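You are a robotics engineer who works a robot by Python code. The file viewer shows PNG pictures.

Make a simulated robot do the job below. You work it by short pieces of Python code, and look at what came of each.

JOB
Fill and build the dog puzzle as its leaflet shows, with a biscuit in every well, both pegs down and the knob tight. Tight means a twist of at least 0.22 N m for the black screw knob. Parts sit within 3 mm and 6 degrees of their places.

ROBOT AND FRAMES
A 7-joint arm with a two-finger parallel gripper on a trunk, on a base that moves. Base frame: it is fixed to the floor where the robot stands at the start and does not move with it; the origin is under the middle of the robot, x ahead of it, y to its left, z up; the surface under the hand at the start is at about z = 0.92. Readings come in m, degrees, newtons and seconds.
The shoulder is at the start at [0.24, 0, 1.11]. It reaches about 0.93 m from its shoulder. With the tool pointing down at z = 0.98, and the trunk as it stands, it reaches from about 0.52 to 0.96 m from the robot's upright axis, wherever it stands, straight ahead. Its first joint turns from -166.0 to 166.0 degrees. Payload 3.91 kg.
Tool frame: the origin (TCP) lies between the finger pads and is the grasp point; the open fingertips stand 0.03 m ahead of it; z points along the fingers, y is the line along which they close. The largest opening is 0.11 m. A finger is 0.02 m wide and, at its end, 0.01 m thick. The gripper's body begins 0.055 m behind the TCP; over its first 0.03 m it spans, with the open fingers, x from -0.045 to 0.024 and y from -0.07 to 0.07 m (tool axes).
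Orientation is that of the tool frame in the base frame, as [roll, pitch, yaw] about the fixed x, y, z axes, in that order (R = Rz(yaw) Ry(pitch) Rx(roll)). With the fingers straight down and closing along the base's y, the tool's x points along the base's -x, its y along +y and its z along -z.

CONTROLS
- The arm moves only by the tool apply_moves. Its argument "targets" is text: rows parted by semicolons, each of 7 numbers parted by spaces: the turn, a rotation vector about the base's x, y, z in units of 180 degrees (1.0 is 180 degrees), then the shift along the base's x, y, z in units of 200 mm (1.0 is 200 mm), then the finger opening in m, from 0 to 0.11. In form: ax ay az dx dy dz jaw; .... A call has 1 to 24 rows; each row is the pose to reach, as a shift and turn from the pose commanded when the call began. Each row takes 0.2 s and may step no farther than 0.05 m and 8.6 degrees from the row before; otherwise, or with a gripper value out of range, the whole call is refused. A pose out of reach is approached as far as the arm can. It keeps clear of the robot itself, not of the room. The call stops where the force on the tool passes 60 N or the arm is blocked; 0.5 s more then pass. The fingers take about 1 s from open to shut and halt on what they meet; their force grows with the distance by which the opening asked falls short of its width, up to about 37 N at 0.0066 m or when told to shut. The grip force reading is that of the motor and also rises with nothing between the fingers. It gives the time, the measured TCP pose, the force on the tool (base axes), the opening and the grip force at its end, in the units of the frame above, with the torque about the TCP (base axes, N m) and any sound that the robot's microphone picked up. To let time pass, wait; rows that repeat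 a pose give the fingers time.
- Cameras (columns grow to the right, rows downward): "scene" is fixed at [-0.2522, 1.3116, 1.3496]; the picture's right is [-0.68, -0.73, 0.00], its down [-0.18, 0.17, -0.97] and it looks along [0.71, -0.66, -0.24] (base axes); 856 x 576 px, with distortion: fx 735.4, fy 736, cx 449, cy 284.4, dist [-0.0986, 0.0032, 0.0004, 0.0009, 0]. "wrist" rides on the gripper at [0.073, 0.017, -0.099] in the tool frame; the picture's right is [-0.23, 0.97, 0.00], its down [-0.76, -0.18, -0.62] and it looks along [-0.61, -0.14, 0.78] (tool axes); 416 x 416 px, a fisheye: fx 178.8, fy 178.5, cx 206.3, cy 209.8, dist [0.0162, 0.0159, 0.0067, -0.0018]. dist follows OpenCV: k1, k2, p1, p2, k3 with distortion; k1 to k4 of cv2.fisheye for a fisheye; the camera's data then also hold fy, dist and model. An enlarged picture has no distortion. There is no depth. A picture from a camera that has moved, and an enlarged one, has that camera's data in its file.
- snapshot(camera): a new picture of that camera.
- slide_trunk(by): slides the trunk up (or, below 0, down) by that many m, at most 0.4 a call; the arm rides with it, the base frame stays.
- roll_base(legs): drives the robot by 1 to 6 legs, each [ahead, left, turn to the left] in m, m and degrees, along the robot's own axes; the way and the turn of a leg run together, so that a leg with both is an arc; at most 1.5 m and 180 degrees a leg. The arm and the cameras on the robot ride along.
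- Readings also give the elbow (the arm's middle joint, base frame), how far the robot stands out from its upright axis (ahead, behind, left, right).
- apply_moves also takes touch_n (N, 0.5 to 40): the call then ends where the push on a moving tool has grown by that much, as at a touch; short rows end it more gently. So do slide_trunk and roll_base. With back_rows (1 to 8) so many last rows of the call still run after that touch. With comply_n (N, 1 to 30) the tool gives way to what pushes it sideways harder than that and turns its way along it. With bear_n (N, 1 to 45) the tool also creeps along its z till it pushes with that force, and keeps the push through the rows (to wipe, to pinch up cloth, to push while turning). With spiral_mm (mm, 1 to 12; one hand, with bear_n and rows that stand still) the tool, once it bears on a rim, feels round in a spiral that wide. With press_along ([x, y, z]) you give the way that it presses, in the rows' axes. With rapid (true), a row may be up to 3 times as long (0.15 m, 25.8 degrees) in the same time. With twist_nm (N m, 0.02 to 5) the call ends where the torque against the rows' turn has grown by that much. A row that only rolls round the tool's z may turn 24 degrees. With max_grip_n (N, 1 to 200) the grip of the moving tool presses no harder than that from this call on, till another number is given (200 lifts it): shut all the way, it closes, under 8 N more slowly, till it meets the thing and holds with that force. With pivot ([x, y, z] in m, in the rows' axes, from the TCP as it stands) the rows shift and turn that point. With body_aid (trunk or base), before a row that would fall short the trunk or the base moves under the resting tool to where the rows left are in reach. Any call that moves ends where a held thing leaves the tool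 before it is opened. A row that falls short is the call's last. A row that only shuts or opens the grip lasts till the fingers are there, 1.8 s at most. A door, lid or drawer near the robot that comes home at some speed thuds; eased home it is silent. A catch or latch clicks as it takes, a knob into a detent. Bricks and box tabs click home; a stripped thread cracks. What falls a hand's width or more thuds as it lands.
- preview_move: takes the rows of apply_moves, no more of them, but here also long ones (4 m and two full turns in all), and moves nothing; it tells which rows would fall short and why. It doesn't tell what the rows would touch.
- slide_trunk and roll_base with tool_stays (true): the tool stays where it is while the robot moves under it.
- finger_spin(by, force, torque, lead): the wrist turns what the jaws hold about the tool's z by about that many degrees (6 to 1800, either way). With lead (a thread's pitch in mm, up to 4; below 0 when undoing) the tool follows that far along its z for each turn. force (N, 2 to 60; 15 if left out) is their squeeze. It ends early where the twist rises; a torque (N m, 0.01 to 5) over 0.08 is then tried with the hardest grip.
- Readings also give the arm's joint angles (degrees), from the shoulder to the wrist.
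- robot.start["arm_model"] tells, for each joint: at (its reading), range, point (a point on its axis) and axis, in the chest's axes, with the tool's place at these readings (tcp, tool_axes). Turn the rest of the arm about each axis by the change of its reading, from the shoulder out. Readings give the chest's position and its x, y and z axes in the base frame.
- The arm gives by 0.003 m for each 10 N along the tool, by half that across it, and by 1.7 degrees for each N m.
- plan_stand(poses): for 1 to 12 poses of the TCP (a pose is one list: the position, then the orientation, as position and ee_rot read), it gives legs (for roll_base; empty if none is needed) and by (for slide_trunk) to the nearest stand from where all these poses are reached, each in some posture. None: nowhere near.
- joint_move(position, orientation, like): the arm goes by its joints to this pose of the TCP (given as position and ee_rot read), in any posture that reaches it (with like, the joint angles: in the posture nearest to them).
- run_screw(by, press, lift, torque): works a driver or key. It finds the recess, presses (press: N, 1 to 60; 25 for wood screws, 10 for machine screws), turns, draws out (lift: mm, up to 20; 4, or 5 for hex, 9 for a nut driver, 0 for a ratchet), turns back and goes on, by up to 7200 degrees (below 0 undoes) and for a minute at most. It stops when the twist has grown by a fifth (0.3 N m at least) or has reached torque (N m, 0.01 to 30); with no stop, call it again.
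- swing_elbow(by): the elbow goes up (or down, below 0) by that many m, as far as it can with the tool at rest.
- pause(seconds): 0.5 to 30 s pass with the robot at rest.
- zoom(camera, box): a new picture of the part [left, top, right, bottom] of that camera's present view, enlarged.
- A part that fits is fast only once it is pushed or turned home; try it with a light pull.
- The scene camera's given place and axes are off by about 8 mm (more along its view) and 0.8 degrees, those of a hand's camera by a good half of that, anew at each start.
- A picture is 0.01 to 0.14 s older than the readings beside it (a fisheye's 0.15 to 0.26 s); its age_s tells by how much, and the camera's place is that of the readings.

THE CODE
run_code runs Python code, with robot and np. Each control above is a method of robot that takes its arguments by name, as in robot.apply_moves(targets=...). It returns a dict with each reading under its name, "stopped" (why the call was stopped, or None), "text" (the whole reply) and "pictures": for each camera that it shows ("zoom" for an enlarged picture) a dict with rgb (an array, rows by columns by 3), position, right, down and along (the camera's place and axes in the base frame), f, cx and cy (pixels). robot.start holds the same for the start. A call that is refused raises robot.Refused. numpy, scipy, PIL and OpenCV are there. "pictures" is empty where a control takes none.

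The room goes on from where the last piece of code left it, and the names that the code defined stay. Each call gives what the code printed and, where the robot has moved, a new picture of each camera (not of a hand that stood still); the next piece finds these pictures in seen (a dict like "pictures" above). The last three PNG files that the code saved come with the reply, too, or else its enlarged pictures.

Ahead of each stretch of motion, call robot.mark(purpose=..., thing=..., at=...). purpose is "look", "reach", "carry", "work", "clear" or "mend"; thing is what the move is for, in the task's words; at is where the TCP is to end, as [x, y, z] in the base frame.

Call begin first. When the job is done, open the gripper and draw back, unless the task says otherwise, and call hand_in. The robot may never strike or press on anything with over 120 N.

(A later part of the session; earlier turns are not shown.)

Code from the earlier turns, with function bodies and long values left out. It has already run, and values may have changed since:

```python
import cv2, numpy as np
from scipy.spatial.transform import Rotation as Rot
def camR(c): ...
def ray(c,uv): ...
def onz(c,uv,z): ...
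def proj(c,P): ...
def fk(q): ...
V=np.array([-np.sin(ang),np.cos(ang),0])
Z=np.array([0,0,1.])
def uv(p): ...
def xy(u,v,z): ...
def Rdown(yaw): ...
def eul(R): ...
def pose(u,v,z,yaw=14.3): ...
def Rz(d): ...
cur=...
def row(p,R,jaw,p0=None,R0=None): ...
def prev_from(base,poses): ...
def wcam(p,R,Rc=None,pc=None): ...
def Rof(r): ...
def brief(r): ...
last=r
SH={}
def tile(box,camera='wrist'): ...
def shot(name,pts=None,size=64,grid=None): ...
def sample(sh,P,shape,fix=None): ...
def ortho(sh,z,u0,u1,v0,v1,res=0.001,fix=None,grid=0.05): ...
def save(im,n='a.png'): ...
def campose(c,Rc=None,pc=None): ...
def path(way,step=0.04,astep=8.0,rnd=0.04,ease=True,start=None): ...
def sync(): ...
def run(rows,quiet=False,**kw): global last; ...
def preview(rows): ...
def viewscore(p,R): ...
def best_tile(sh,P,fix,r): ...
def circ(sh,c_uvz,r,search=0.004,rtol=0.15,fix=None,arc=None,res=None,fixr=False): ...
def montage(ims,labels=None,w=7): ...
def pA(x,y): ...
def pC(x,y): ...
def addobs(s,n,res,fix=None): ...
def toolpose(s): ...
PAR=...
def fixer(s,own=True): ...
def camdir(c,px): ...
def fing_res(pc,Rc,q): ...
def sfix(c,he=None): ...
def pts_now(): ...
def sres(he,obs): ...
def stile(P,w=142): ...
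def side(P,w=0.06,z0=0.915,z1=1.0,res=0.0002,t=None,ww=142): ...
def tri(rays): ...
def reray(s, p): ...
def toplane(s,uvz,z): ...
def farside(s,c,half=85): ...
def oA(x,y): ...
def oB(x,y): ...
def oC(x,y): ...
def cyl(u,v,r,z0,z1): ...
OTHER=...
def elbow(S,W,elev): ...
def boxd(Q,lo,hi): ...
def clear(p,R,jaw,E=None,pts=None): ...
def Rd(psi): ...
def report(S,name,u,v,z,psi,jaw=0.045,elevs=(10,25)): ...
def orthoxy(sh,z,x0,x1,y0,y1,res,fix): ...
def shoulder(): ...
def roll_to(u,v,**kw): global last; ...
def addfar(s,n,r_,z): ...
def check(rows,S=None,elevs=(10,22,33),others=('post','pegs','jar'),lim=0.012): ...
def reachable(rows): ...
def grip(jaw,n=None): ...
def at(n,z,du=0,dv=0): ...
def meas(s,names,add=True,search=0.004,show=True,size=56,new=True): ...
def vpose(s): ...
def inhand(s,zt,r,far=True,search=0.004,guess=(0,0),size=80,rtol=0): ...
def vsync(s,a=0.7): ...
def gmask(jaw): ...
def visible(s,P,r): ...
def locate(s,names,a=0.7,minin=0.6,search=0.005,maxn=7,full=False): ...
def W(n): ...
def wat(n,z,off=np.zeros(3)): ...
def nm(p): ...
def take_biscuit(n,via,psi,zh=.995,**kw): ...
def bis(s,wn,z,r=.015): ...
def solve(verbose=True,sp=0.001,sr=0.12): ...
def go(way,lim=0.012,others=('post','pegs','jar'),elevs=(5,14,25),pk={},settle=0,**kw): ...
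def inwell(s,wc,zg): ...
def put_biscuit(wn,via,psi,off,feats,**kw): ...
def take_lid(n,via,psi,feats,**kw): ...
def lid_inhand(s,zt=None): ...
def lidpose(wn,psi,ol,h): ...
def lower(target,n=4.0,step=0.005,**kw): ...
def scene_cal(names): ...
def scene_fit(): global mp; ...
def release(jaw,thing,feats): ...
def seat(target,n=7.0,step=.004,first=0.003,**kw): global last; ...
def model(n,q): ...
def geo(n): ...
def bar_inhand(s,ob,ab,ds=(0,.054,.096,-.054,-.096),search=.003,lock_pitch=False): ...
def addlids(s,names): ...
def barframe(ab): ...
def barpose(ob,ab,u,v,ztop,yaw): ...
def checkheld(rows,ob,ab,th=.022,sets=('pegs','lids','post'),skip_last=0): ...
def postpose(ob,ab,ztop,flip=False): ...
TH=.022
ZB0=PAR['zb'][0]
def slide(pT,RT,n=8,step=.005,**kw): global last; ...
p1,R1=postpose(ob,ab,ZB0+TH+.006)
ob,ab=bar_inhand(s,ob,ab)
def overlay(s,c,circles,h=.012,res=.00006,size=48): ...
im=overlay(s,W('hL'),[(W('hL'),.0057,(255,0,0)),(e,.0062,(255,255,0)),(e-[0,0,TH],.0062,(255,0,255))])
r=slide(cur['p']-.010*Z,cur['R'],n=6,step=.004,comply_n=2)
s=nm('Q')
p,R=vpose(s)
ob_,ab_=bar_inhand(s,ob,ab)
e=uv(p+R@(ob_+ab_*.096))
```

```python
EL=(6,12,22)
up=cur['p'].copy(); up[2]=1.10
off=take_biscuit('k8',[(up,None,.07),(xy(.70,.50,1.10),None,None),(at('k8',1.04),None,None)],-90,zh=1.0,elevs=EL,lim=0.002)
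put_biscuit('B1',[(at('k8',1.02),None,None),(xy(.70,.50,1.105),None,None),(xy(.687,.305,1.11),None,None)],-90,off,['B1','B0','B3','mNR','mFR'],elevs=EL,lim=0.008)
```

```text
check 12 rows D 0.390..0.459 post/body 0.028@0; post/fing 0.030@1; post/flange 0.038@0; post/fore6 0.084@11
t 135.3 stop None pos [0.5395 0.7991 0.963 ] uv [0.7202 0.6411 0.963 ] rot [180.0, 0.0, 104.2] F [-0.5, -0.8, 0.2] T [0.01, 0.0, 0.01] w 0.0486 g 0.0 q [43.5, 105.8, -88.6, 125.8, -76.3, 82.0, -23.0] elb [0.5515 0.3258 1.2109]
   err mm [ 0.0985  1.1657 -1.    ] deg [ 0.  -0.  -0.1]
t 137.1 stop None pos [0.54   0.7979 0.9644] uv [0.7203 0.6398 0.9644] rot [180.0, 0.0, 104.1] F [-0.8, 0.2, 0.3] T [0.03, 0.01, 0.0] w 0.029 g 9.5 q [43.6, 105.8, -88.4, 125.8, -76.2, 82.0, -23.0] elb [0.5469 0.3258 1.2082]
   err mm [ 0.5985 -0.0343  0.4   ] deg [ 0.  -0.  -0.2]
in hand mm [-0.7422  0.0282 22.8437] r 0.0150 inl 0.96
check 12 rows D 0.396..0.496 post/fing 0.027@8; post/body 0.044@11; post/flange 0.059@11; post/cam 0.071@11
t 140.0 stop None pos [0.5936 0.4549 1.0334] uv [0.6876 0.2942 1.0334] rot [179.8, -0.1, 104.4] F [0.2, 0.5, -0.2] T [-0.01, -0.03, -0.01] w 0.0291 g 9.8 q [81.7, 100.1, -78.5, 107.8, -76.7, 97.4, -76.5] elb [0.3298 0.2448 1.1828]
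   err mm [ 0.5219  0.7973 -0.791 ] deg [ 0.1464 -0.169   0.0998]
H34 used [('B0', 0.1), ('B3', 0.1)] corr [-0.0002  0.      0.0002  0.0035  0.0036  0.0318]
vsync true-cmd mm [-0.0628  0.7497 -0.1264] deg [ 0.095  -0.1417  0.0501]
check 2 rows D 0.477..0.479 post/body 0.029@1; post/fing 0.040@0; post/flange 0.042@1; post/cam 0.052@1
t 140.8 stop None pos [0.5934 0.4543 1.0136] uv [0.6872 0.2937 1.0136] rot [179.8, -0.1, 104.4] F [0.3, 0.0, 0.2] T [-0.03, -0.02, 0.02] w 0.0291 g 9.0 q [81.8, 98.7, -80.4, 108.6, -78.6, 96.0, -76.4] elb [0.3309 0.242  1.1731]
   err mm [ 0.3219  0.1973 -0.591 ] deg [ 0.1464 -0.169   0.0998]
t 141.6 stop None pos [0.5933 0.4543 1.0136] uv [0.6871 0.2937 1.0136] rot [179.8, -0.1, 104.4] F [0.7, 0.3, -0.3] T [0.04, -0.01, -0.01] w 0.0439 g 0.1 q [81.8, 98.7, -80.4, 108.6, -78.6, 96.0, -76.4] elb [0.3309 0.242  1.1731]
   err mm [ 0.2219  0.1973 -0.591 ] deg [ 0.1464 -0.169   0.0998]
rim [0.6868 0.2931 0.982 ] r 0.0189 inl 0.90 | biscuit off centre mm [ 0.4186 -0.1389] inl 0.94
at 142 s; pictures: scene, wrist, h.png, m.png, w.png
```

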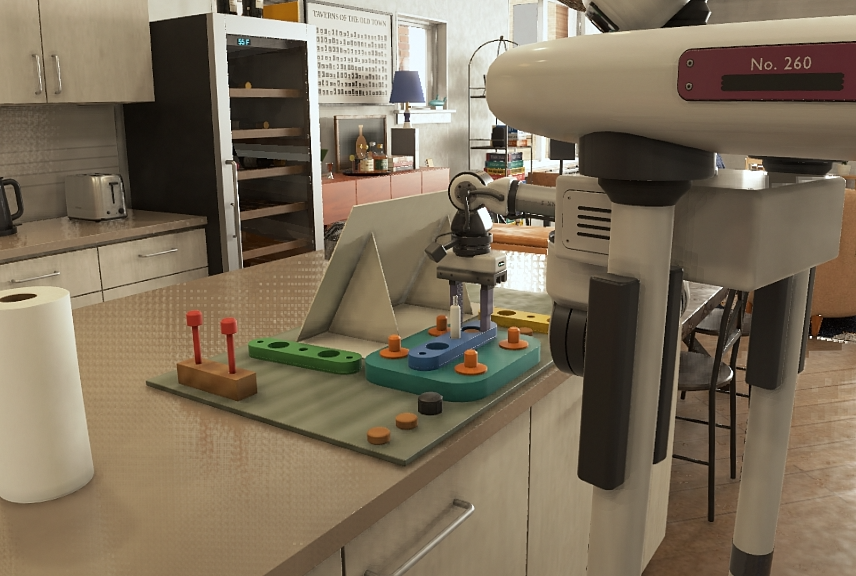

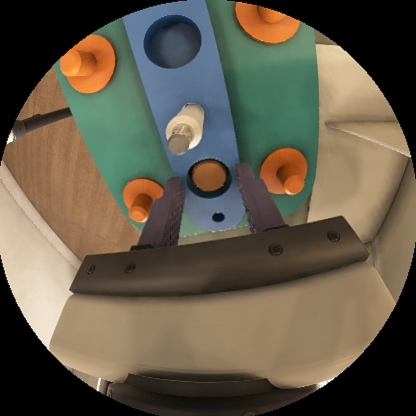

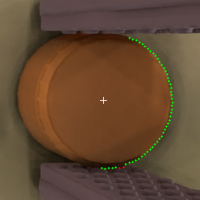

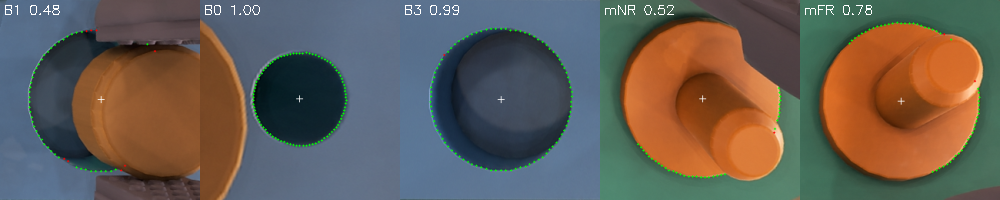

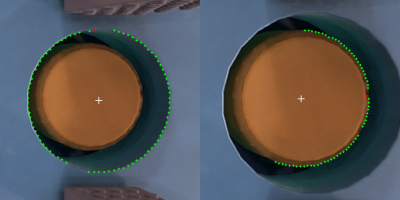

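```python
off=take_biscuit('k1',[(cur['p']+.035*Z,None,None),(at('k1',1.04),None,None)],-90,zh=.995,elevs=EL,lim=0.008)
put_biscuit('B3',[(at('k1',1.03),None,None),(xy(.68,.27,1.11),None,None),(xy(.687,.392,1.11),None,None)],-90,off,['B3','B4','mNL','mFL','g0'],elevs=EL,lim=0.008)
```

```text
check 8 rows D 0.482..0.580 post/fing 0.043@0; post/body 0.045@0; post/flange 0.060@0; post/cam 0.072@0
t 143.7 stop None pos [0.6129 0.2926 0.9633] uv [0.6662 0.1321 0.9633] rot [179.8, -0.1, 104.4] F [0.6, 0.5, -0.2] T [0.03, 0.0, 0.02] w 0.0479 g 0.0 q [83.5, 93.8, -85.9, 86.0, -86.4, 94.1, -101.7] elb [0.3209 0.2383 1.1366]
   err mm [ 0.9249 -0.0897 -0.7   ] deg [ 0.1464 -0.169   0.0998]
t 145.5 stop None pos [0.6128 0.2926 0.9638] uv [0.6661 0.1322 0.9638] rot [179.9, 0.0, 104.4] F [1.0, 0.1, 0.1] T [0.0, -0.03, -0.01] w 0.029 g 9.9 q [83.5, 93.9, -85.9, 86.0, -86.3, 94.2, -101.7] elb [0.3206 0.2404 1.1377]
   err mm [ 0.8249 -0.0897 -0.2   ] deg [ 0.0248 -0.0969  0.1   ]
in hand mm [ 0.1565 -0.053  22.6641] r 0.0150 inl 0.94
check 11 rows D 0.423..0.578 post/fing 0.029@6; post/body 0.036@10; post/flange 0.059@10; stand/body 0.094@8
t 148.2 stop None pos [0.5656 0.5575 1.0323] uv [0.6858 0.4005 1.0323] rot [179.9, 0.0, 104.4] F [0.0, -1.0, -0.2] T [-0.02, -0.03, 0.01] w 0.0291 g 10.1 q [77.9, 105.4, -78.9, 120.0, -71.2, 91.5, -60.6] elb [0.3569 0.2549 1.2161]
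   err mm [-1.3645 -0.4782 -1.891 ] deg [ 0.0248 -0.0969  0.1   ]
H37 used [('B4', 0.4), ('mFL', 0.7), ('g0', 0.3)] corr [ 0.0008  0.0003  0.0007  0.0395 -0.0223  0.079 ]
vsync true-cmd mm [-0.9501  0.2609 -0.4539] deg [ 0.0554 -0.058   0.1775]
check 2 rows D 0.417..0.420 post/body 0.017@1; post/fing 0.040@1; post/flange 0.042@1; stand/wrist 0.114@1
t 149.1 stop None pos [0.5678 0.557  1.0146] uv [0.6878 0.3995 1.0146] rot [179.8, 0.0, 104.4] F [-0.8, -0.5, 0.4] T [0.01, 0.0, 0.04] w 0.0291 g 10.2 q [77.7, 104.2, -81.0, 120.7, -73.3, 90.1, -60.3] elb [0.3584 0.2493 1.211 ]
   err mm [ 0.8355 -0.9782  0.409 ] deg [ 0.0496 -0.1938  0.1   ]
t 149.9 stop None pos [0.5676 0.5567 1.0147] uv [0.6875 0.3993 1.0147] rot [179.8, 0.0, 104.4] F [-0.2, -0.1, 0.3] T [0.0, 0.01, 0.0] w 0.0439 g 0.1 q [77.7, 104.2, -81.0, 120.7, -73.3, 90.1, -60.4] elb [0.3584 0.2493 1.211 ]
   err mm [ 0.6355 -1.2782  0.509 ] deg [ 0.0496 -0.1938  0.1   ]
rim [0.6882 0.4012 0.982 ] r 0.0189 inl 0.90 | biscuit off centre mm [ 0.1829 -0.6389] inl 0.75
at 150 s; pictures: scene, wrist, h.png, m.png, w.png
```

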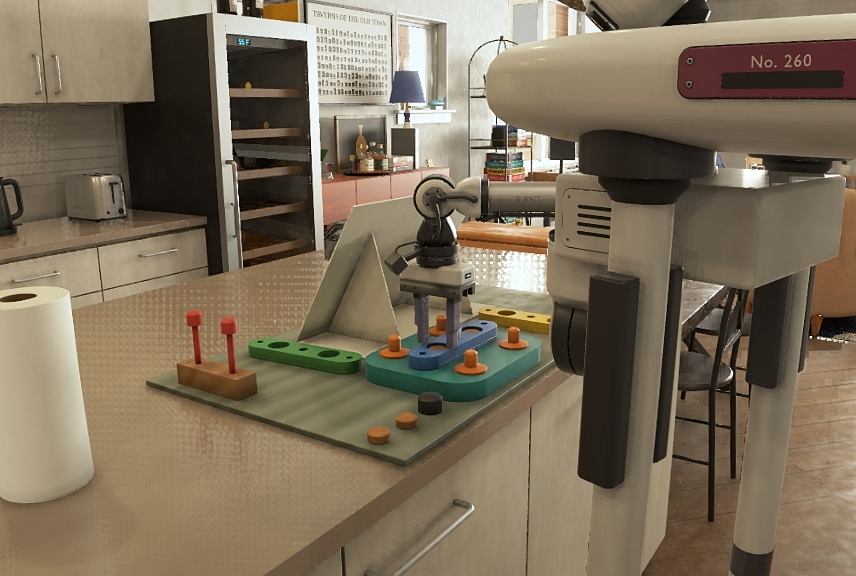

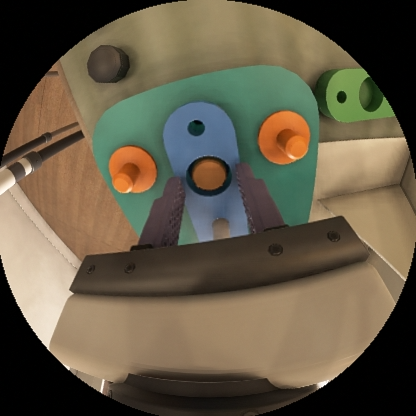

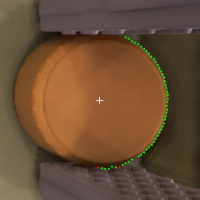

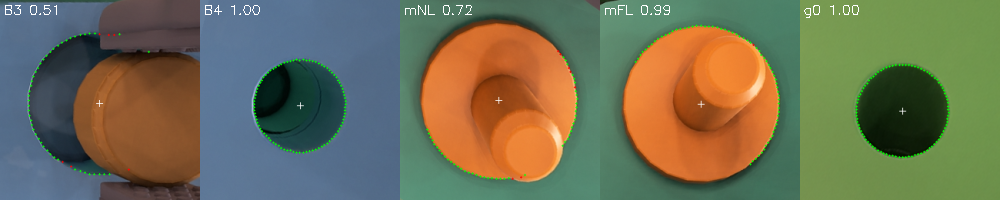

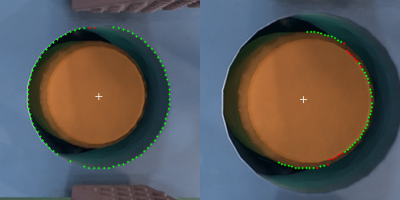

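```python
b=PAR['yel']; ZB=PAR['zbar'][0]+.019
robot.mark(purpose='reach',thing='yellow bar',at=list(xy(b[0],b[1],ZB)))
go([(np.r_[cur['p'][:2],1.105],None,None),(xy(.685,.25,1.11),None,None),(xy(b[0],b[1]+.01,1.06),None,None),(xy(b[0],b[1],ZB+.035),Rd(b[2]-180),.074)],pk=dict(rnd=.04,step=.045),settle=2,elevs=(3,12,20),lim=.008)
s=nm('L'); locate(s,['y4','y3','y2','y1','k2','k3'],a=0.8)
go([(xy(b[0],b[1],ZB),Rd(b[2]-180),.07)],pk=dict(step=.02),settle=1,elevs=(3,12))
r=grip(0.0,35); assert .05<r['grip_width']<.056
s=nm('P'); locate(s,['k2','k3','mFR'],a=0.3)
ob,ab=bar_inhand(s,np.array([0,0,.019]),np.array([1.,0,0]))
```

```text
check 13 rows D 0.423..0.636 post/fing 0.028@2; post/body 0.038@0; post/flange 0.061@0; stand/cam 0.066@8
t 153.0 stop None pos [0.6408 0.239  1.0066] uv [0.68   0.0733 1.0066] rot [180.0, -0.1, 14.4] F [-1.2, 0.2, -0.6] T [-0.01, 0.0, -0.01] w 0.0739 g 0.0 q [76.5, 103.6, -94.6, 67.8, -75.5, 90.9, -23.6] elb [0.3645 0.2504 1.1936]
   err mm [-0.8042 -1.0597  0.8209] deg [ 0.0248 -0.0969  0.124 ]
L39 used [('y4', 0.9), ('y3', 1.0), ('y2', 0.2), ('y1', 0.3)] corr [ 0.0001  0.0009 -0.0006  0.0003  0.0468 -0.0907]
vsync true-cmd mm [-0.3139 -0.0276  0.7154] deg [ 0.1339 -0.0849 -0.0406]
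check 2 rows D 0.632..0.634 stand/cam 0.088@1; stand/wrist 0.118@0; stand/fore3 0.125@0; stand/fore12 0.125@0
t 154.4 stop None pos [0.6438 0.2403 0.9696] uv [0.6832 0.0738 0.9696] rot [179.8, 0.3, 14.4] F [-0.5, 0.4, -0.1] T [-0.01, -0.01, 0.01] w 0.0709 g 0.1 q [76.4, 101.2, -96.5, 69.1, -77.4, 88.2, -22.7] elb [0.3671 0.2486 1.1762]
   err mm [ 2.1958  0.2403 -1.1791] deg [-0.2681  0.2411  0.1245]
t 155.7 stop None pos [0.6439 0.2402 0.9697] uv [0.6833 0.0737 0.9697] rot [179.9, 0.3, 14.4] F [0.4, -0.2, 0.5] T [0.04, 0.02, 0.02] w 0.0534 g 36.9 q [76.4, 101.2, -96.5, 69.0, -77.4, 88.3, -22.7] elb [0.3671 0.2486 1.1762]
   err mm [ 2.2958  0.1403 -1.0791] deg [-0.1712  0.2659  0.1242]
P40 used [('k2', 0.2)] corr [-0.0004 -0.0001  0.0003 -0.0081  0.0035 -0.0076]
vsync true-cmd mm [ 1.3774 -0.1014  0.3397] deg [0.0033 0.302  0.0026]
bar in hand mm [-1.5895  0.1219 19.7089] axis [ 1.     -0.0002 -0.0071] | world [0.6807 0.0739 0.9514] yaw -0.01 pitch 0.11 cost 5.0 [0, 0.054, 0.096]
at 156 s; pictures: scene, wrist, m.png, h.png
```

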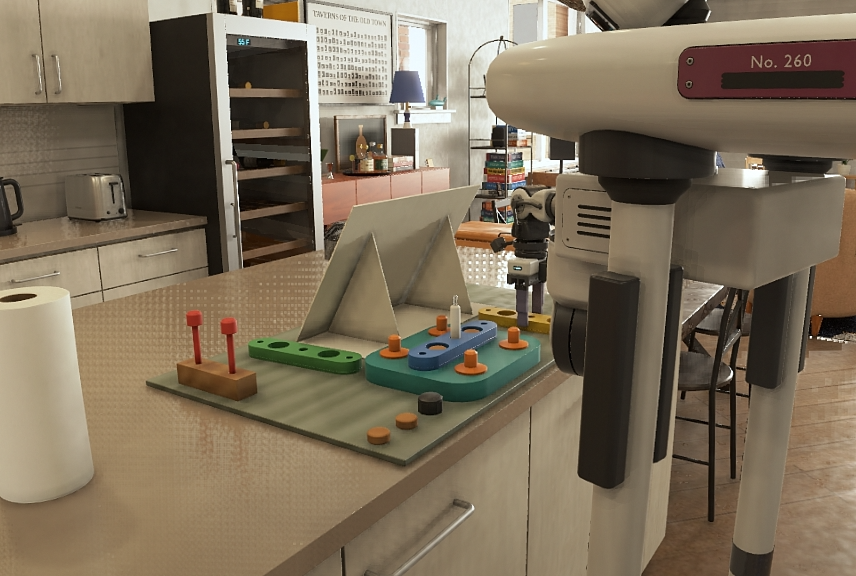

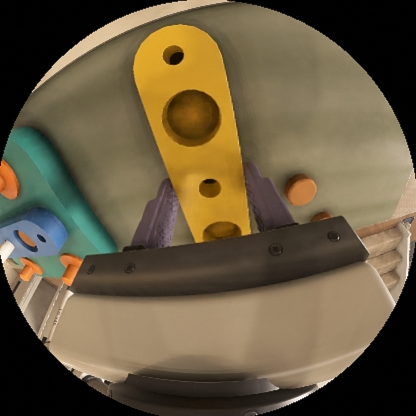

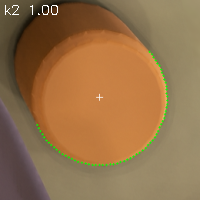

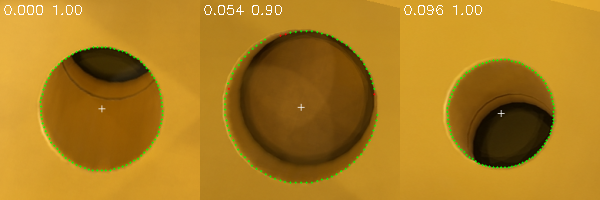

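```python
pH,RH=postpose(ob,ab,1.058+TH); pF,_=postpose(ob,ab,ZB0+2*TH)
way=[(cur['p']+.04*Z,cur['R'],None),(xy(.683,.11,1.118),None,None),(pH+.02*Z-.005*V,RH,None),(pH,RH,0.0)]
rows=path(way,rnd=.04,step=.04); assert checkheld(rows,ob,ab)>=0.004
robot.mark(purpose='carry',thing='yellow bar',at=list(pF))
go(way,pk=dict(rnd=.04,step=.04),settle=2,elevs=(6,12,20),lim=0.005)
s=nm('H'); locate(s,['g0','g1','g2','mFL','mNL','mFR'],a=0)
ob,ab=bar_inhand(s,ob,ab); print(PAR['base'])
```

```text
held {'stand': (np.float64(0.032), 0), 'pegs': (np.float64(0.256), 13), 'lids': (np.float64(0.076), 13), 'post': (np.float64(0.005), 13)}
check 14 rows D 0.471..0.636 post/fing 0.019@13; stand/cam 0.065@3; stand/body 0.091@10; post/body 0.102@13
t 159.0 stop None pos [0.5805 0.5087 1.0993] uv [0.6882 0.3496 1.0993] rot [179.7, 0.3, 103.8] F [-0.1, -1.0, -1.1] T [0.01, 0.02, -0.04] w 0.0534 g 37.0 q [80.1, 109.5, -74.0, 109.8, -66.5, 97.2, -70.1] elb [0.3431 0.263  1.2421]
   err mm [ 0.946   1.2954 -0.3971] deg [ 0.177  -0.2652 -0.2991]
H41 used [('g0', 0.7), ('g1', 0.4), ('mFL', 1.1), ('mNL', 1.3)] corr [-0.0001 -0.0001  0.0011  0.0124  0.0207  0.1504]
bar in hand mm [-1.6701 -0.0056 19.5941] axis [ 1.     -0.0004 -0.0053] | world [0.6889 0.3474 1.081 ] yaw 89.80 pitch 0.06 cost 1.0 [0, 0.054, 0.096]
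[np.float64(0.6870412603537337), np.float64(0.3468035706639186), np.float64(-0.1870884390690248)]
at 159 s; pictures: scene, wrist, m.png, h.png
```

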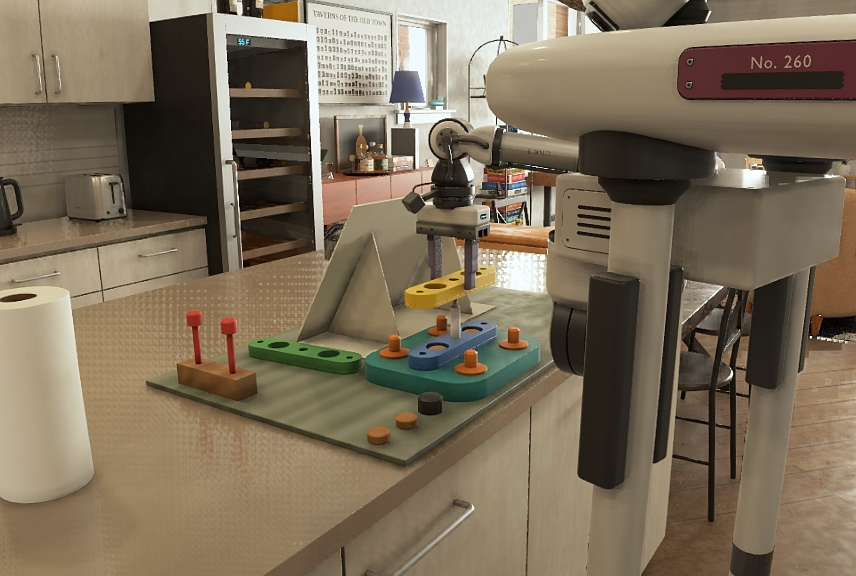

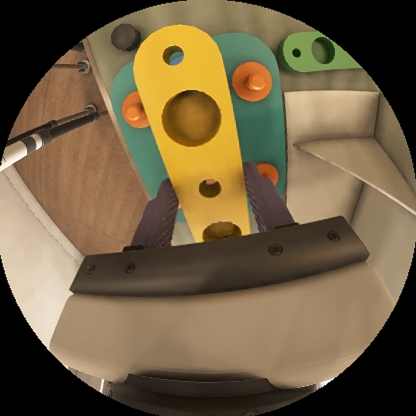

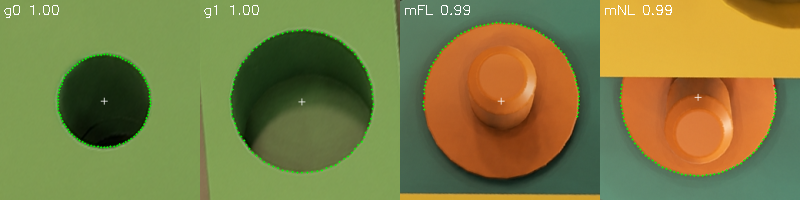

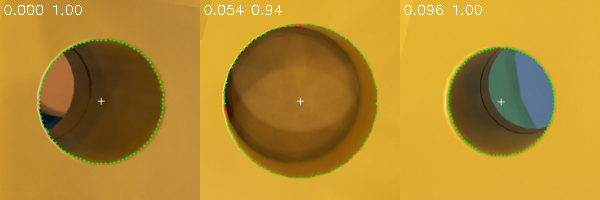

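```python
vsync(s,0.85)
def onto(pT,RT,n=7,step=.005,**kw):
    p1=np.r_[pT[:2],cur['p'][2]-.004]
    rows=[(p1,RT,cur['jaw'])]+path([(pT,RT,cur['jaw'])],step=step,ease=False,start=(p1,RT,cur['jaw'])); assert len(rows)<=24
    r=robot.apply_moves(targets='; '.join(row(*x) for x in rows),touch_n=n,**kw)
    global last; last=r; cur['p']=np.array(pT).copy(); cur['R']=RT
    if r['stopped']: cur['p'][2]=r['position'][2]
    brief(r); print('   err mm',uv(np.array(r['position'])-cur['p'])*1000); return r
p1,R1=postpose(ob,ab,ZB0+2*TH-.004)
r=onto(p1,R1,n=8,comply_n=2); print('bar top',r['position'][2]-ob[2],'want',ZB0+2*TH)
s=nm('H'); locate(s,['g0','g1','mFL','mNL'],a=0)
ob,ab=bar_inhand(s,ob,ab)
def endview(s,ob,ab,th=TH,name='a.png'):
    p,R=vpose(s); e=uv(p+R@(ob+ab*.096)); c=e-[0,0,th]
    save(overlay(s,c,[(e,.0062,(255,255,0)),(c,.0062,(255,0,255))],h=.011,res=.00004),name)
endview(s,ob,ab)
save(side(xy(.687,.45,1),w=.09,z0=.945,z1=1.02,res=.00012,ww=120),'b.png')
```

```text
vsync true-cmd mm [1.9399 0.6061 0.866 ] deg [ 0.1593 -0.2781 -0.0233]
t 163.1 stop stopped in row 17: the force on the tool changed by as much as was asked; the commanded pose now lies on the row's line, as far along as the tool got pos [0.5806 0.5076 1.0234] uv [0.688  0.3485 1.0234] rot [179.9, 0.4, 103.9] F [-0.2, -0.5, -0.5] T [0.03, -0.03, 0.0] w 0.0534 g 36.7 q [80.5, 104.4, -81.4, 115.1, -73.7, 91.6, -68.2] elb [0.3404 0.2495 1.2078]
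   err mm [ 0.9339 -0.1124  0.    ]
bar top 1.0038058808650905 want 1.0039909725451488
H42 used [('mFL', 0.9), ('mNL', 1.0)] corr [-0.0009 -0.0005  0.0003 -0.0051  0.0232  0.131 ]
bar in hand mm [-1.612   0.008  19.4567] axis [ 1.     -0.0014 -0.0042] | world [0.6873 0.3468 1.0044] yaw 89.81 pitch -0.19 cost 0.8 [0.054, 0.096]
at 163 s; pictures: scene, wrist, h.png, a.png, b.png
```

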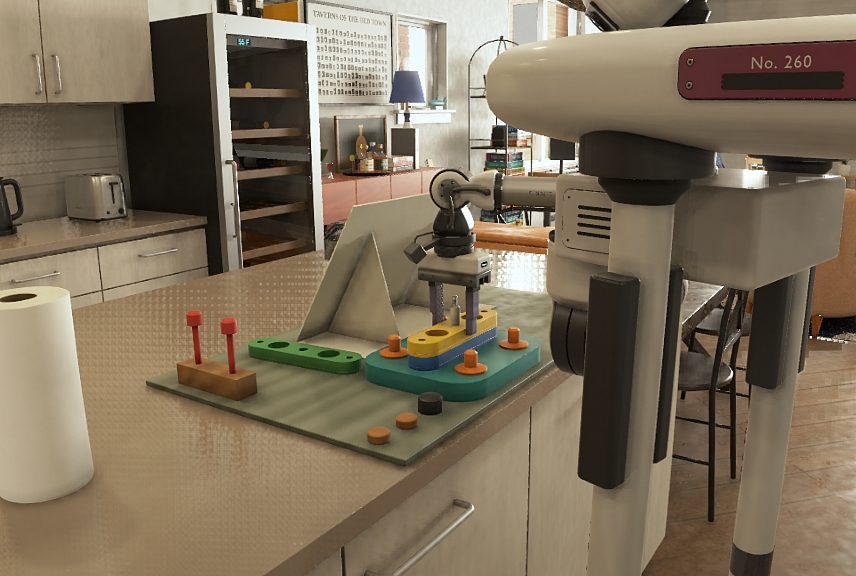

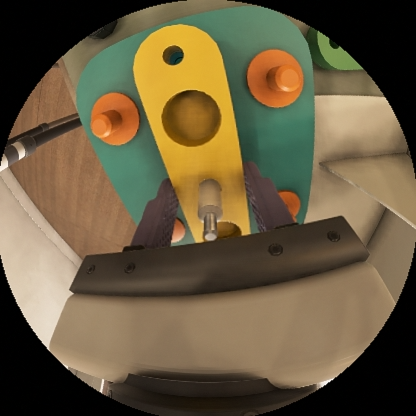

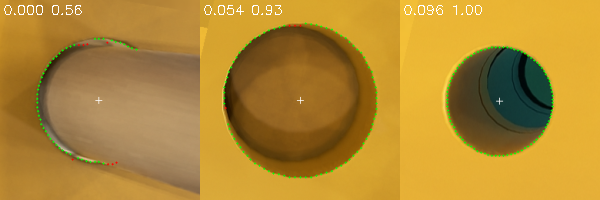

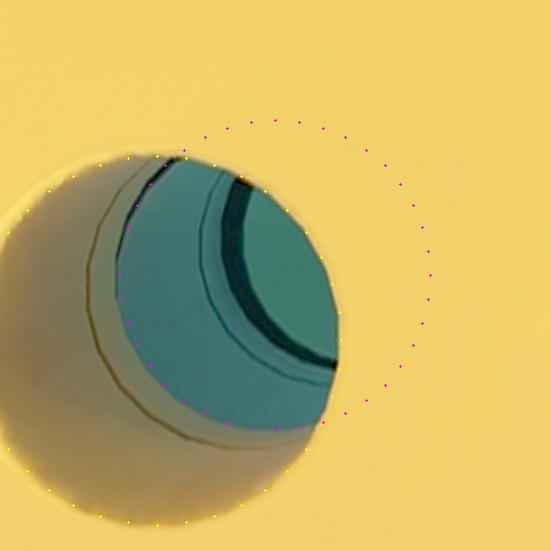

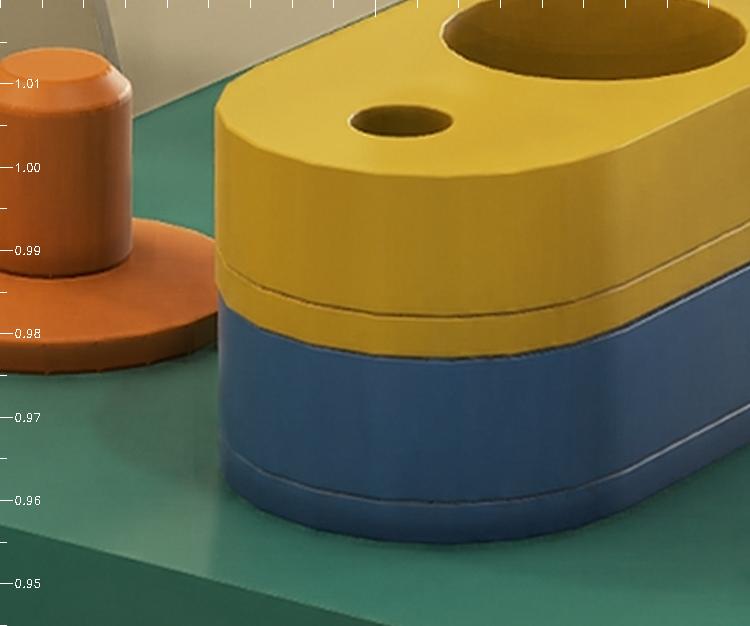

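```python
robot.mark(purpose='clear',thing='yellow bar',at=list(np.r_[cur['p'][:2],1.10]))
grip(.07); vsync(s,0.6)
PAR['pY']=[*PAR['base'][:2],PAR['base'][2],ZB0+2*TH]
up=cur['p'].copy(); up[2]=1.10
off=take_biscuit('k2',[(up,Rd(-90),.07),(xy(.675,.20,1.09),None,None),(at('k2',1.03),None,None)],-90,zh=.995,elevs=(3,10,20),lim=0.008)
put_biscuit('Y1',[(at('k2',1.02),None,None),(xy(.675,.17,1.085),None,None)],-90,off,['Y1','Y0','Y3','mNR','mFR'],elevs=EL,lim=0.008)
```

```text
t 164.0 stop None pos [0.5807 0.5077 1.0234] uv [0.6881 0.3485 1.0234] rot [179.9, 0.4, 103.9] F [-0.5, 0.9, -0.3] T [0.03, 0.01, -0.01] w 0.0696 g 0.0 q [80.5, 104.4, -81.4, 115.1, -73.7, 91.6, -68.2] elb [0.3404 0.2495 1.2078]
   err mm [1.0327 0.2217 0.    ] deg [-0.07   -0.1205 -0.1916]
vsync true-cmd mm [ 0.2615 -0.0391  0.4227] deg [-0.1236 -0.0121 -0.0659]
check 13 rows D 0.453..0.692 post/fing 0.030@0; post/body 0.048@0; post/flange 0.059@0; stand/body 0.094@1
t 167.6 stop None pos [0.6341 0.155  0.964 ] uv [ 0.6527 -0.0064  0.964 ] rot [179.8, -0.1, 104.3] F [0.1, 0.3, -0.1] T [0.03, 0.03, 0.0] w 0.0484 g 0.0 q [72.3, 94.8, -89.4, 48.6, -86.7, 93.5, -128.0] elb [0.3919 0.2439 1.1444]
   err mm [-0.0379  1.0123  0.    ] deg [ 0.1463 -0.1691 -0.0002]
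t 170.2 stop None pos [0.6335 0.1557 0.9637] uv [ 0.6523 -0.0056  0.9637] rot [179.8, -0.1, 104.3] F [-0.9, 0.3, 0.2] T [-0.01, -0.03, 0.02] w 0.029 g 9.9 q [72.3, 94.8, -89.4, 48.5, -86.7, 93.5, -128.2] elb [0.3919 0.2439 1.1444]
   err mm [-0.6379  1.7123 -0.3   ] deg [ 0.1463 -0.1691 -0.0002]
in hand mm [-2.1969 -0.1132 22.6311] r 0.0150 inl 0.93
check 10 rows D 0.488..0.689 post/fing 0.039@9; post/body 0.063@9; post/flange 0.078@9; post/cam 0.093@9
t 172.7 stop None pos [0.5909 0.4553 1.0558] uv [0.6851 0.2952 1.0558] rot [179.8, -0.1, 104.2] F [0.3, -1.2, -0.2] T [0.0, 0.03, 0.0] w 0.029 g 9.9 q [82.2, 104.4, -78.5, 106.8, -72.9, 96.3, -77.4] elb [0.3313 0.2511 1.2098]
   err mm [-1.8188 -0.2122 -0.391 ] deg [ 0.1462 -0.1692 -0.1002]
H44 used [('Y1', 0.9), ('Y0', 0.3), ('Y3', 1.0), ('mFR', 1.3)] corr [ 0.      0.0003  0.0008 -0.0098 -0.0721  0.1895]
vsync true-cmd mm [-1.4009  0.2597  0.2417] deg [ 0.0581 -0.1736  0.091 ]
check 2 rows D 0.482..0.484 post/fing 0.038@0; post/body 0.044@1; post/flange 0.060@1; post/cam 0.074@1
t 173.5 stop None pos [0.5934 0.4544 1.0361] uv [0.6873 0.2938 1.0361] rot [179.8, -0.1, 104.3] F [-0.3, 0.3, 0.0] T [0.01, -0.02, 0.0] w 0.029 g 10.1 q [82.0, 102.9, -80.4, 107.6, -74.7, 94.8, -77.2] elb [0.3335 0.2498 1.2024]
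   err mm [ 0.6812 -1.1122 -0.091 ] deg [ 0.1463 -0.1691 -0.0002]
t 174.3 stop None pos [0.5935 0.4543 1.036 ] uv [0.6873 0.2936 1.036 ] rot [-180.0, 0.0, 104.2] F [-0.4, 0.0, -0.2] T [-0.01, 0.03, -0.03] w 0.0439 g 0.1 q [81.9, 103.0, -80.5, 107.5, -74.8, 94.9, -77.1] elb [0.3326 0.2496 1.1998]
   err mm [ 0.7812 -1.2122 -0.191 ] deg [-0.   0.  -0.1]
rim [0.6863 0.2926 1.004 ] r 0.0190 inl 0.97 | biscuit off centre mm [ 0.8886 -0.2658] inl 0.79
at 174 s; pictures: scene, wrist, h.png, m.png, w.png
```

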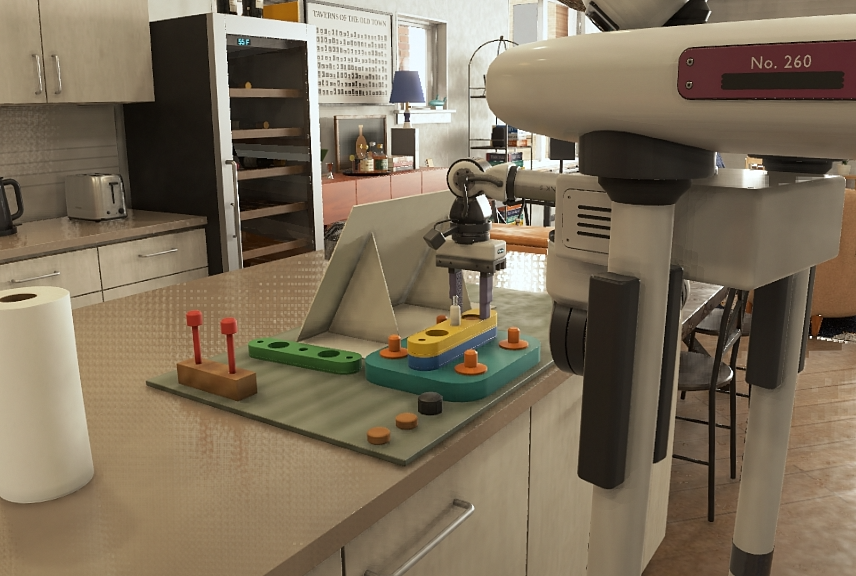

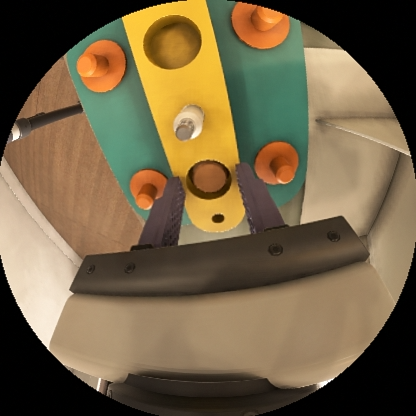

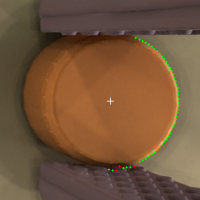

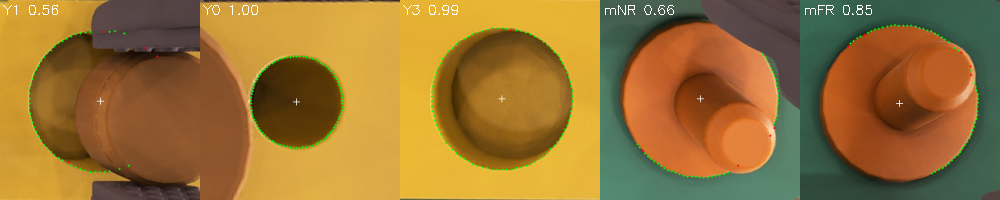

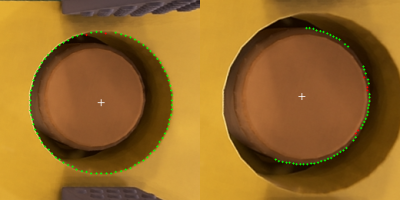

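```python
up=cur['p'].copy(); up[2]=1.105
off=take_biscuit('k9',[(up,None,None),(xy(.675,.44,1.105),None,None),(at('k9',1.04),None,None)],-90,zh=.995,elevs=(10,20),lim=0.008)
put_biscuit('Y3',[(at('k9',1.03),None,None),(xy(.67,.47,1.085),None,None)],-90,off,['Y3','Y4','mNL','mFL','g0','g1'],elevs=(10,20),lim=0.008)
```

```text
check 11 rows D 0.290..0.494 post/fing 0.025@2; post/body 0.067@0; post/flange 0.082@0; stand/body 0.095@1
t 177.4 stop None pos [0.4579 0.718  0.9606] uv [0.6211 0.5827 0.9606] rot [179.9, 0.0, 104.1] F [-0.5, -0.1, 0.2] T [0.0, 0.02, -0.01] w 0.052 g 0.0 q [62.7, 104.7, -83.6, 143.7, -76.2, 82.0, -23.6] elb [0.4479 0.2677 1.2104]
   err mm [ 0.9286  0.5101 -3.4   ] deg [ 0.0245 -0.0969 -0.2   ]
t 179.4 stop None pos [0.4579 0.718  0.9606] uv [0.6211 0.5827 0.9606] rot [179.9, 0.0, 104.1] F [-0.1, 0.4, 0.1] T [0.01, -0.01, 0.02] w 0.0291 g 8.9 q [62.7, 104.7, -83.7, 143.7, -76.2, 82.0, -23.6] elb [0.4479 0.2677 1.2104]
   err mm [ 0.9286  0.5101 -3.4   ] deg [ 0.0245 -0.0969 -0.2   ]
in hand mm [-1.615  -0.2427 21.7046] r 0.0150 inl 0.83
check 8 rows D 0.295..0.434 post/fing 0.042@7; post/body 0.058@7; post/flange 0.079@7; stand/body 0.096@6
t 181.5 stop None pos [0.5695 0.558  1.0573] uv [0.6897 0.4    1.0573] rot [179.9, -0.1, 104.1] F [0.4, 0.4, -0.5] T [-0.02, 0.0, 0.01] w 0.0291 g 9.6 q [75.8, 101.9, -73.7, 117.9, -71.7, 98.5, -59.3] elb [0.366  0.2512 1.1965]
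   err mm [ 2.973  -1.6948  1.109 ] deg [ 0.1215 -0.0724 -0.2001]
H47 used [('Y3', 0.3), ('Y4', 0.6), ('mNL', 0.9), ('mFL', 1.5), ('g0', 1.4), ('g1', 0.9)] corr [-0.0004  0.0006  0.0001  0.0651  0.0405  0.2315]
vsync true-cmd mm [ 2.0962 -1.09    1.3687] deg [0.0883 0.0763 0.0785]
check 2 rows D 0.423..0.427 post/body 0.039@1; post/fing 0.041@0; post/flange 0.062@1; stand/body 0.102@0
t 182.3 stop None pos [0.5687 0.5625 1.0337] uv [0.69   0.4046 1.0337] rot [179.9, 0.0, 104.2] F [0.0, 1.0, 0.6] T [-0.01, -0.03, 0.02] w 0.0291 g 10.1 q [76.1, 100.4, -75.9, 119.9, -73.9, 96.8, -58.4] elb [0.3643 0.2475 1.1847]
   err mm [ 2.173   2.8052 -2.491 ] deg [ 0.0246 -0.0969 -0.1   ]
t 183.0 stop None pos [0.5686 0.5625 1.0337] uv [0.6899 0.4046 1.0337] rot [179.9, 0.0, 104.2] F [-0.6, -0.3, -0.4] T [0.01, 0.01, -0.02] w 0.0443 g 0.0 q [76.1, 100.4, -75.9, 119.9, -73.9, 96.8, -58.4] elb [0.3643 0.2475 1.1847]
   err mm [ 2.073   2.8052 -2.491 ] deg [ 0.0246 -0.0969 -0.1   ]
rim [0.6888 0.4011 1.004 ] r 0.0188 inl 1.00 | biscuit off centre mm [0.074 2.48 ] inl 0.94
at 183 s; pictures: scene, wrist, h.png, m.png, w.png
```

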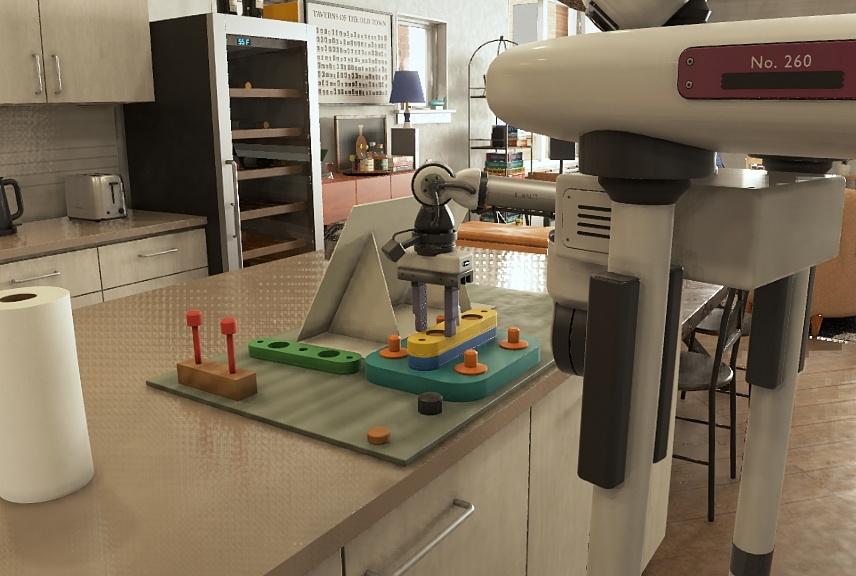

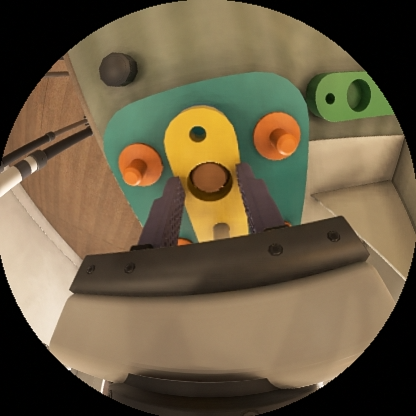

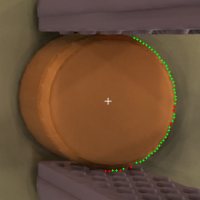

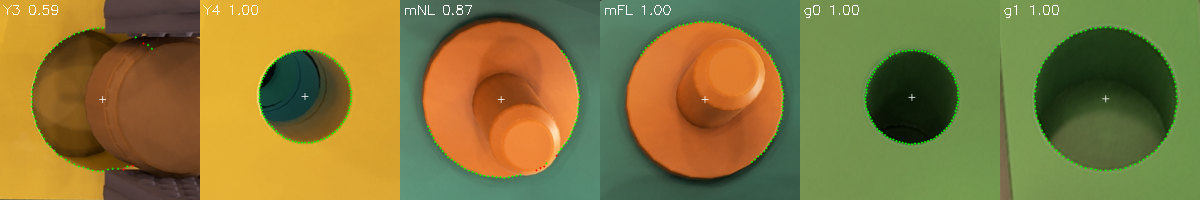

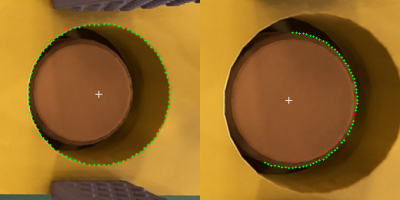

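```python
s=list(SH)[-1]; locate(s,['Y3','Y4','mNL','mFL','g0','g1'],a=0.5); _=solve(False); print(np.array(PAR['pB']),np.array(PAR['pY']),np.array(PAR['grn']))
save(overlay(s,W('Y4')-[0,0,TH],[(W('Y4'),.0062,(255,255,0)),(W('Y4')-[0,0,TH],.0062,(255,0,255))],h=.011,res=.00004),'a.png')
def stackpts(top): return np.array([xy(PAR['base'][0]+du,PAR['base'][1]+dv,z) for du in (-.027,0,.027) for dv in np.linspace(-.11,.11,23) for z in (top,top-.02)])
OTHER['stack']=stackpts(1.004)
def leangrasp(u,v,yaw,delta,lean,ztip):
    """yaw: heading of tool +x (camera side); lean>0 tips the wrist toward that side; delta along it"""
    t=np.radians(yaw); a=xy(np.cos(t),np.sin(t),0); B=np.array([a,np.cross(-Z,a),-Z]).T
    R=B@Rot.from_euler('y',-lean,degrees=True).as_matrix()
    tip=xy(u,v,ztip)+a*delta; return tip-R[:,2]*.03,R
g=PAR['grn']; S=shoulder()
for lean in (15,20,25,30):
    for dl in (0,.015,.03):
        p,R=leangrasp(g[0],g[1],g[2]+180,dl,lean,.938); Wr=p-R[:,2]*.205
        o=clear(p,R,.07,elbow(S,Wr,12)); o2=clear(p,R,.07,None,np.vstack([OTHER['lids'],OTHER['stack'],OTHER['post']]))
        print(lean,dl,'W',uv(Wr),{k:round(float(x),3) for k,x in o.items()},'puzzle',min(o2,key=o2.get),round(min(o2.values()),3))
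```

```text
Q48 used [('Y3', 0.1), ('Y4', 0.8), ('mFL', 1.3), ('g0', 1.1), ('g1', 0.8)] corr [-0.0015 -0.0002  0.001   0.0624  0.0258  0.0977]
vsync true-cmd mm [ 0.0948  1.7231 -0.9073] deg [0.0536 0.0263 0.059 ]
BA cost 73.1 n 856 he [-0.005  -0.0027  0.0014  0.2451  0.2998  0.043 ] base [ 0.687   0.3466 -0.1802] zb [0.9598] zbar [0.9516]
[ 0.6871  0.3468 -0.2203  0.9816] [ 0.6872  0.347  -0.4235  1.0032] [0.9247 0.4586 5.1108]
15 0 W [0.8641 0.4531 1.165 ] {'body': 0.0, 'fing': 0.029, 'cam': 0.098, 'flange': 0.012, 'wrist': 0.0, 'fore': 0.004} puzzle cam 0.064
15 0.015 W [0.8492 0.4518 1.165 ] {'body': 0.0, 'fing': 0.042, 'cam': 0.108, 'flange': 0.014, 'wrist': 0.002, 'fore': 0.009} puzzle cam 0.056
15 0.03 W [0.8342 0.4505 1.165 ] {'body': 0.008, 'fing': 0.055, 'cam': 0.119, 'flange': 0.018, 'wrist': 0.006, 'fore': 0.013} puzzle cam 0.051
20 0 W [0.8447 0.4514 1.1588] {'body': 0.0, 'fing': 0.036, 'cam': 0.109, 'flange': 0.016, 'wrist': 0.004, 'fore': 0.011} puzzle cam 0.051
20 0.015 W [0.8297 0.4501 1.1588] {'body': 0.005, 'fing': 0.049, 'cam': 0.12, 'flange': 0.021, 'wrist': 0.009, 'fore': 0.016} puzzle cam 0.044
20 0.03 W [0.8148 0.4487 1.1588] {'body': 0.018, 'fing': 0.062, 'cam': 0.131, 'flange': 0.029, 'wrist': 0.017, 'fore': 0.024} puzzle cam 0.04
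25 0 W [0.8258 0.4497 1.151 ] {'body': 0.004, 'fing': 0.043, 'cam': 0.12, 'flange': 0.026, 'wrist': 0.014, 'fore': 0.021} puzzle cam 0.039
25 0.015 W [0.8108 0.4484 1.151 ] {'body': 0.016, 'fing': 0.056, 'cam': 0.132, 'flange': 0.034, 'wrist': 0.022, 'fore': 0.029} puzzle cam 0.033
25 0.03 W [0.7959 0.447  1.151 ] {'body': 0.029, 'fing': 0.069, 'cam': 0.143, 'flange': 0.044, 'wrist': 0.032, 'fore': 0.039} puzzle cam 0.03
30 0 W [0.8077 0.4481 1.1415] {'body': 0.015, 'fing': 0.05, 'cam': 0.132, 'flange': 0.04, 'wrist': 0.028, 'fore': 0.035} puzzle cam 0.028
30 0.015 W [0.7927 0.4468 1.1415] {'body': 0.028, 'fing': 0.063, 'cam': 0.143, 'flange': 0.05, 'wrist': 0.038, 'fore': 0.045} puzzle cam 0.023
30 0.03 W [0.7778 0.4454 1.1415] {'body': 0.041, 'fing': 0.076, 'cam': 0.149, 'flange': 0.061, 'wrist': 0.049, 'fore': 0.056} puzzle cam 0.02
at 183 s; pictures: m.png, a.png
```

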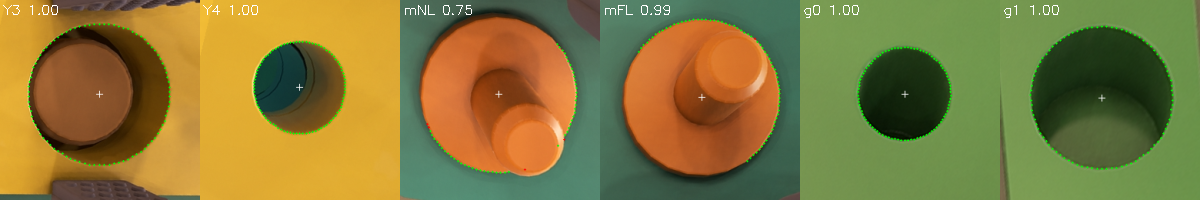

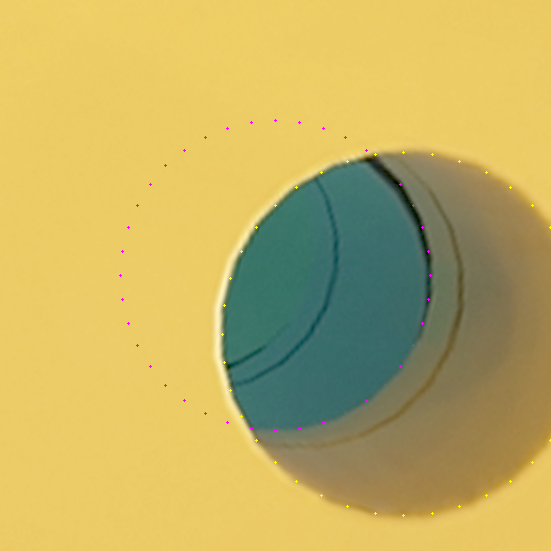

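```python
bb=PAR['base']
OTHER['plate']=np.array([xy(bb[0]+su*(.06+.05*np.cos(t)),bb[1]+sv*(.085+.05*np.sin(t)),z) for su in(1,-1) for sv in(1,-1) for t in np.linspace(0,np.pi/2,10) for z in (.93,.945,.96)]+[xy(bb[0]+su*.11,bb[1]+dv,z) for su in(1,-1) for dv in np.linspace(-.085,.085,18) for z in (.93,.945,.96)])
g=PAR['grn']; pG,RG=leangrasp(g[0],g[1],g[2]+180,.008,30,.9395)
pGh=pG-RG[:,2]*.04
ALL=('post','pegs','lids','stack')
robot.mark(purpose='reach',thing='green bar',at=list(pG))
go([(cur['p']+.035*Z,cur['R'],None),(xy(.77,.50,1.10),None,None),(pGh-RG[:,2]*.035+.012*V,None,None),(pGh,RG,.072)],pk=dict(rnd=.04,step=.04),settle=2,elevs=(6,12,20),others=ALL,lim=.012)
s=nm('L'); locate(s,['g0','g1','g2','mFL'],a=0.8)
```

```text
check 15 rows D 0.429..0.474 stand/body 0.021@14; stack/fing 0.023@0; stand/wrist 0.034@14; lids/fing 0.041@0
t 186.9 stop None pos [0.7415 0.6584 0.9986] uv [0.8811 0.4549 0.9986] rot [179.5, 30.1, -161.1] F [0.3, 0.7, -0.3] T [-0.02, -0.01, 0.01] w 0.0721 g 0.0 q [59.4, 91.5, -81.8, 109.4, -101.4, 71.3, -147.4] elb [0.4697 0.263  1.1274]
   err mm [-0.7324 -0.0701 -1.5218] deg [ 0.4416  0.0476 -0.2604]
L49 used [('g0', 0.4), ('g1', 0.1), ('g2', 0.3)] corr [-0.0005 -0.0015 -0.0004 -0.0181  0.0071  0.0567]
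vsync true-cmd mm [-0.8728 -0.6734 -1.1819] deg [ 0.3392 -0.0682 -0.2287]
at 187 s; pictures: scene, wrist, m.png
```

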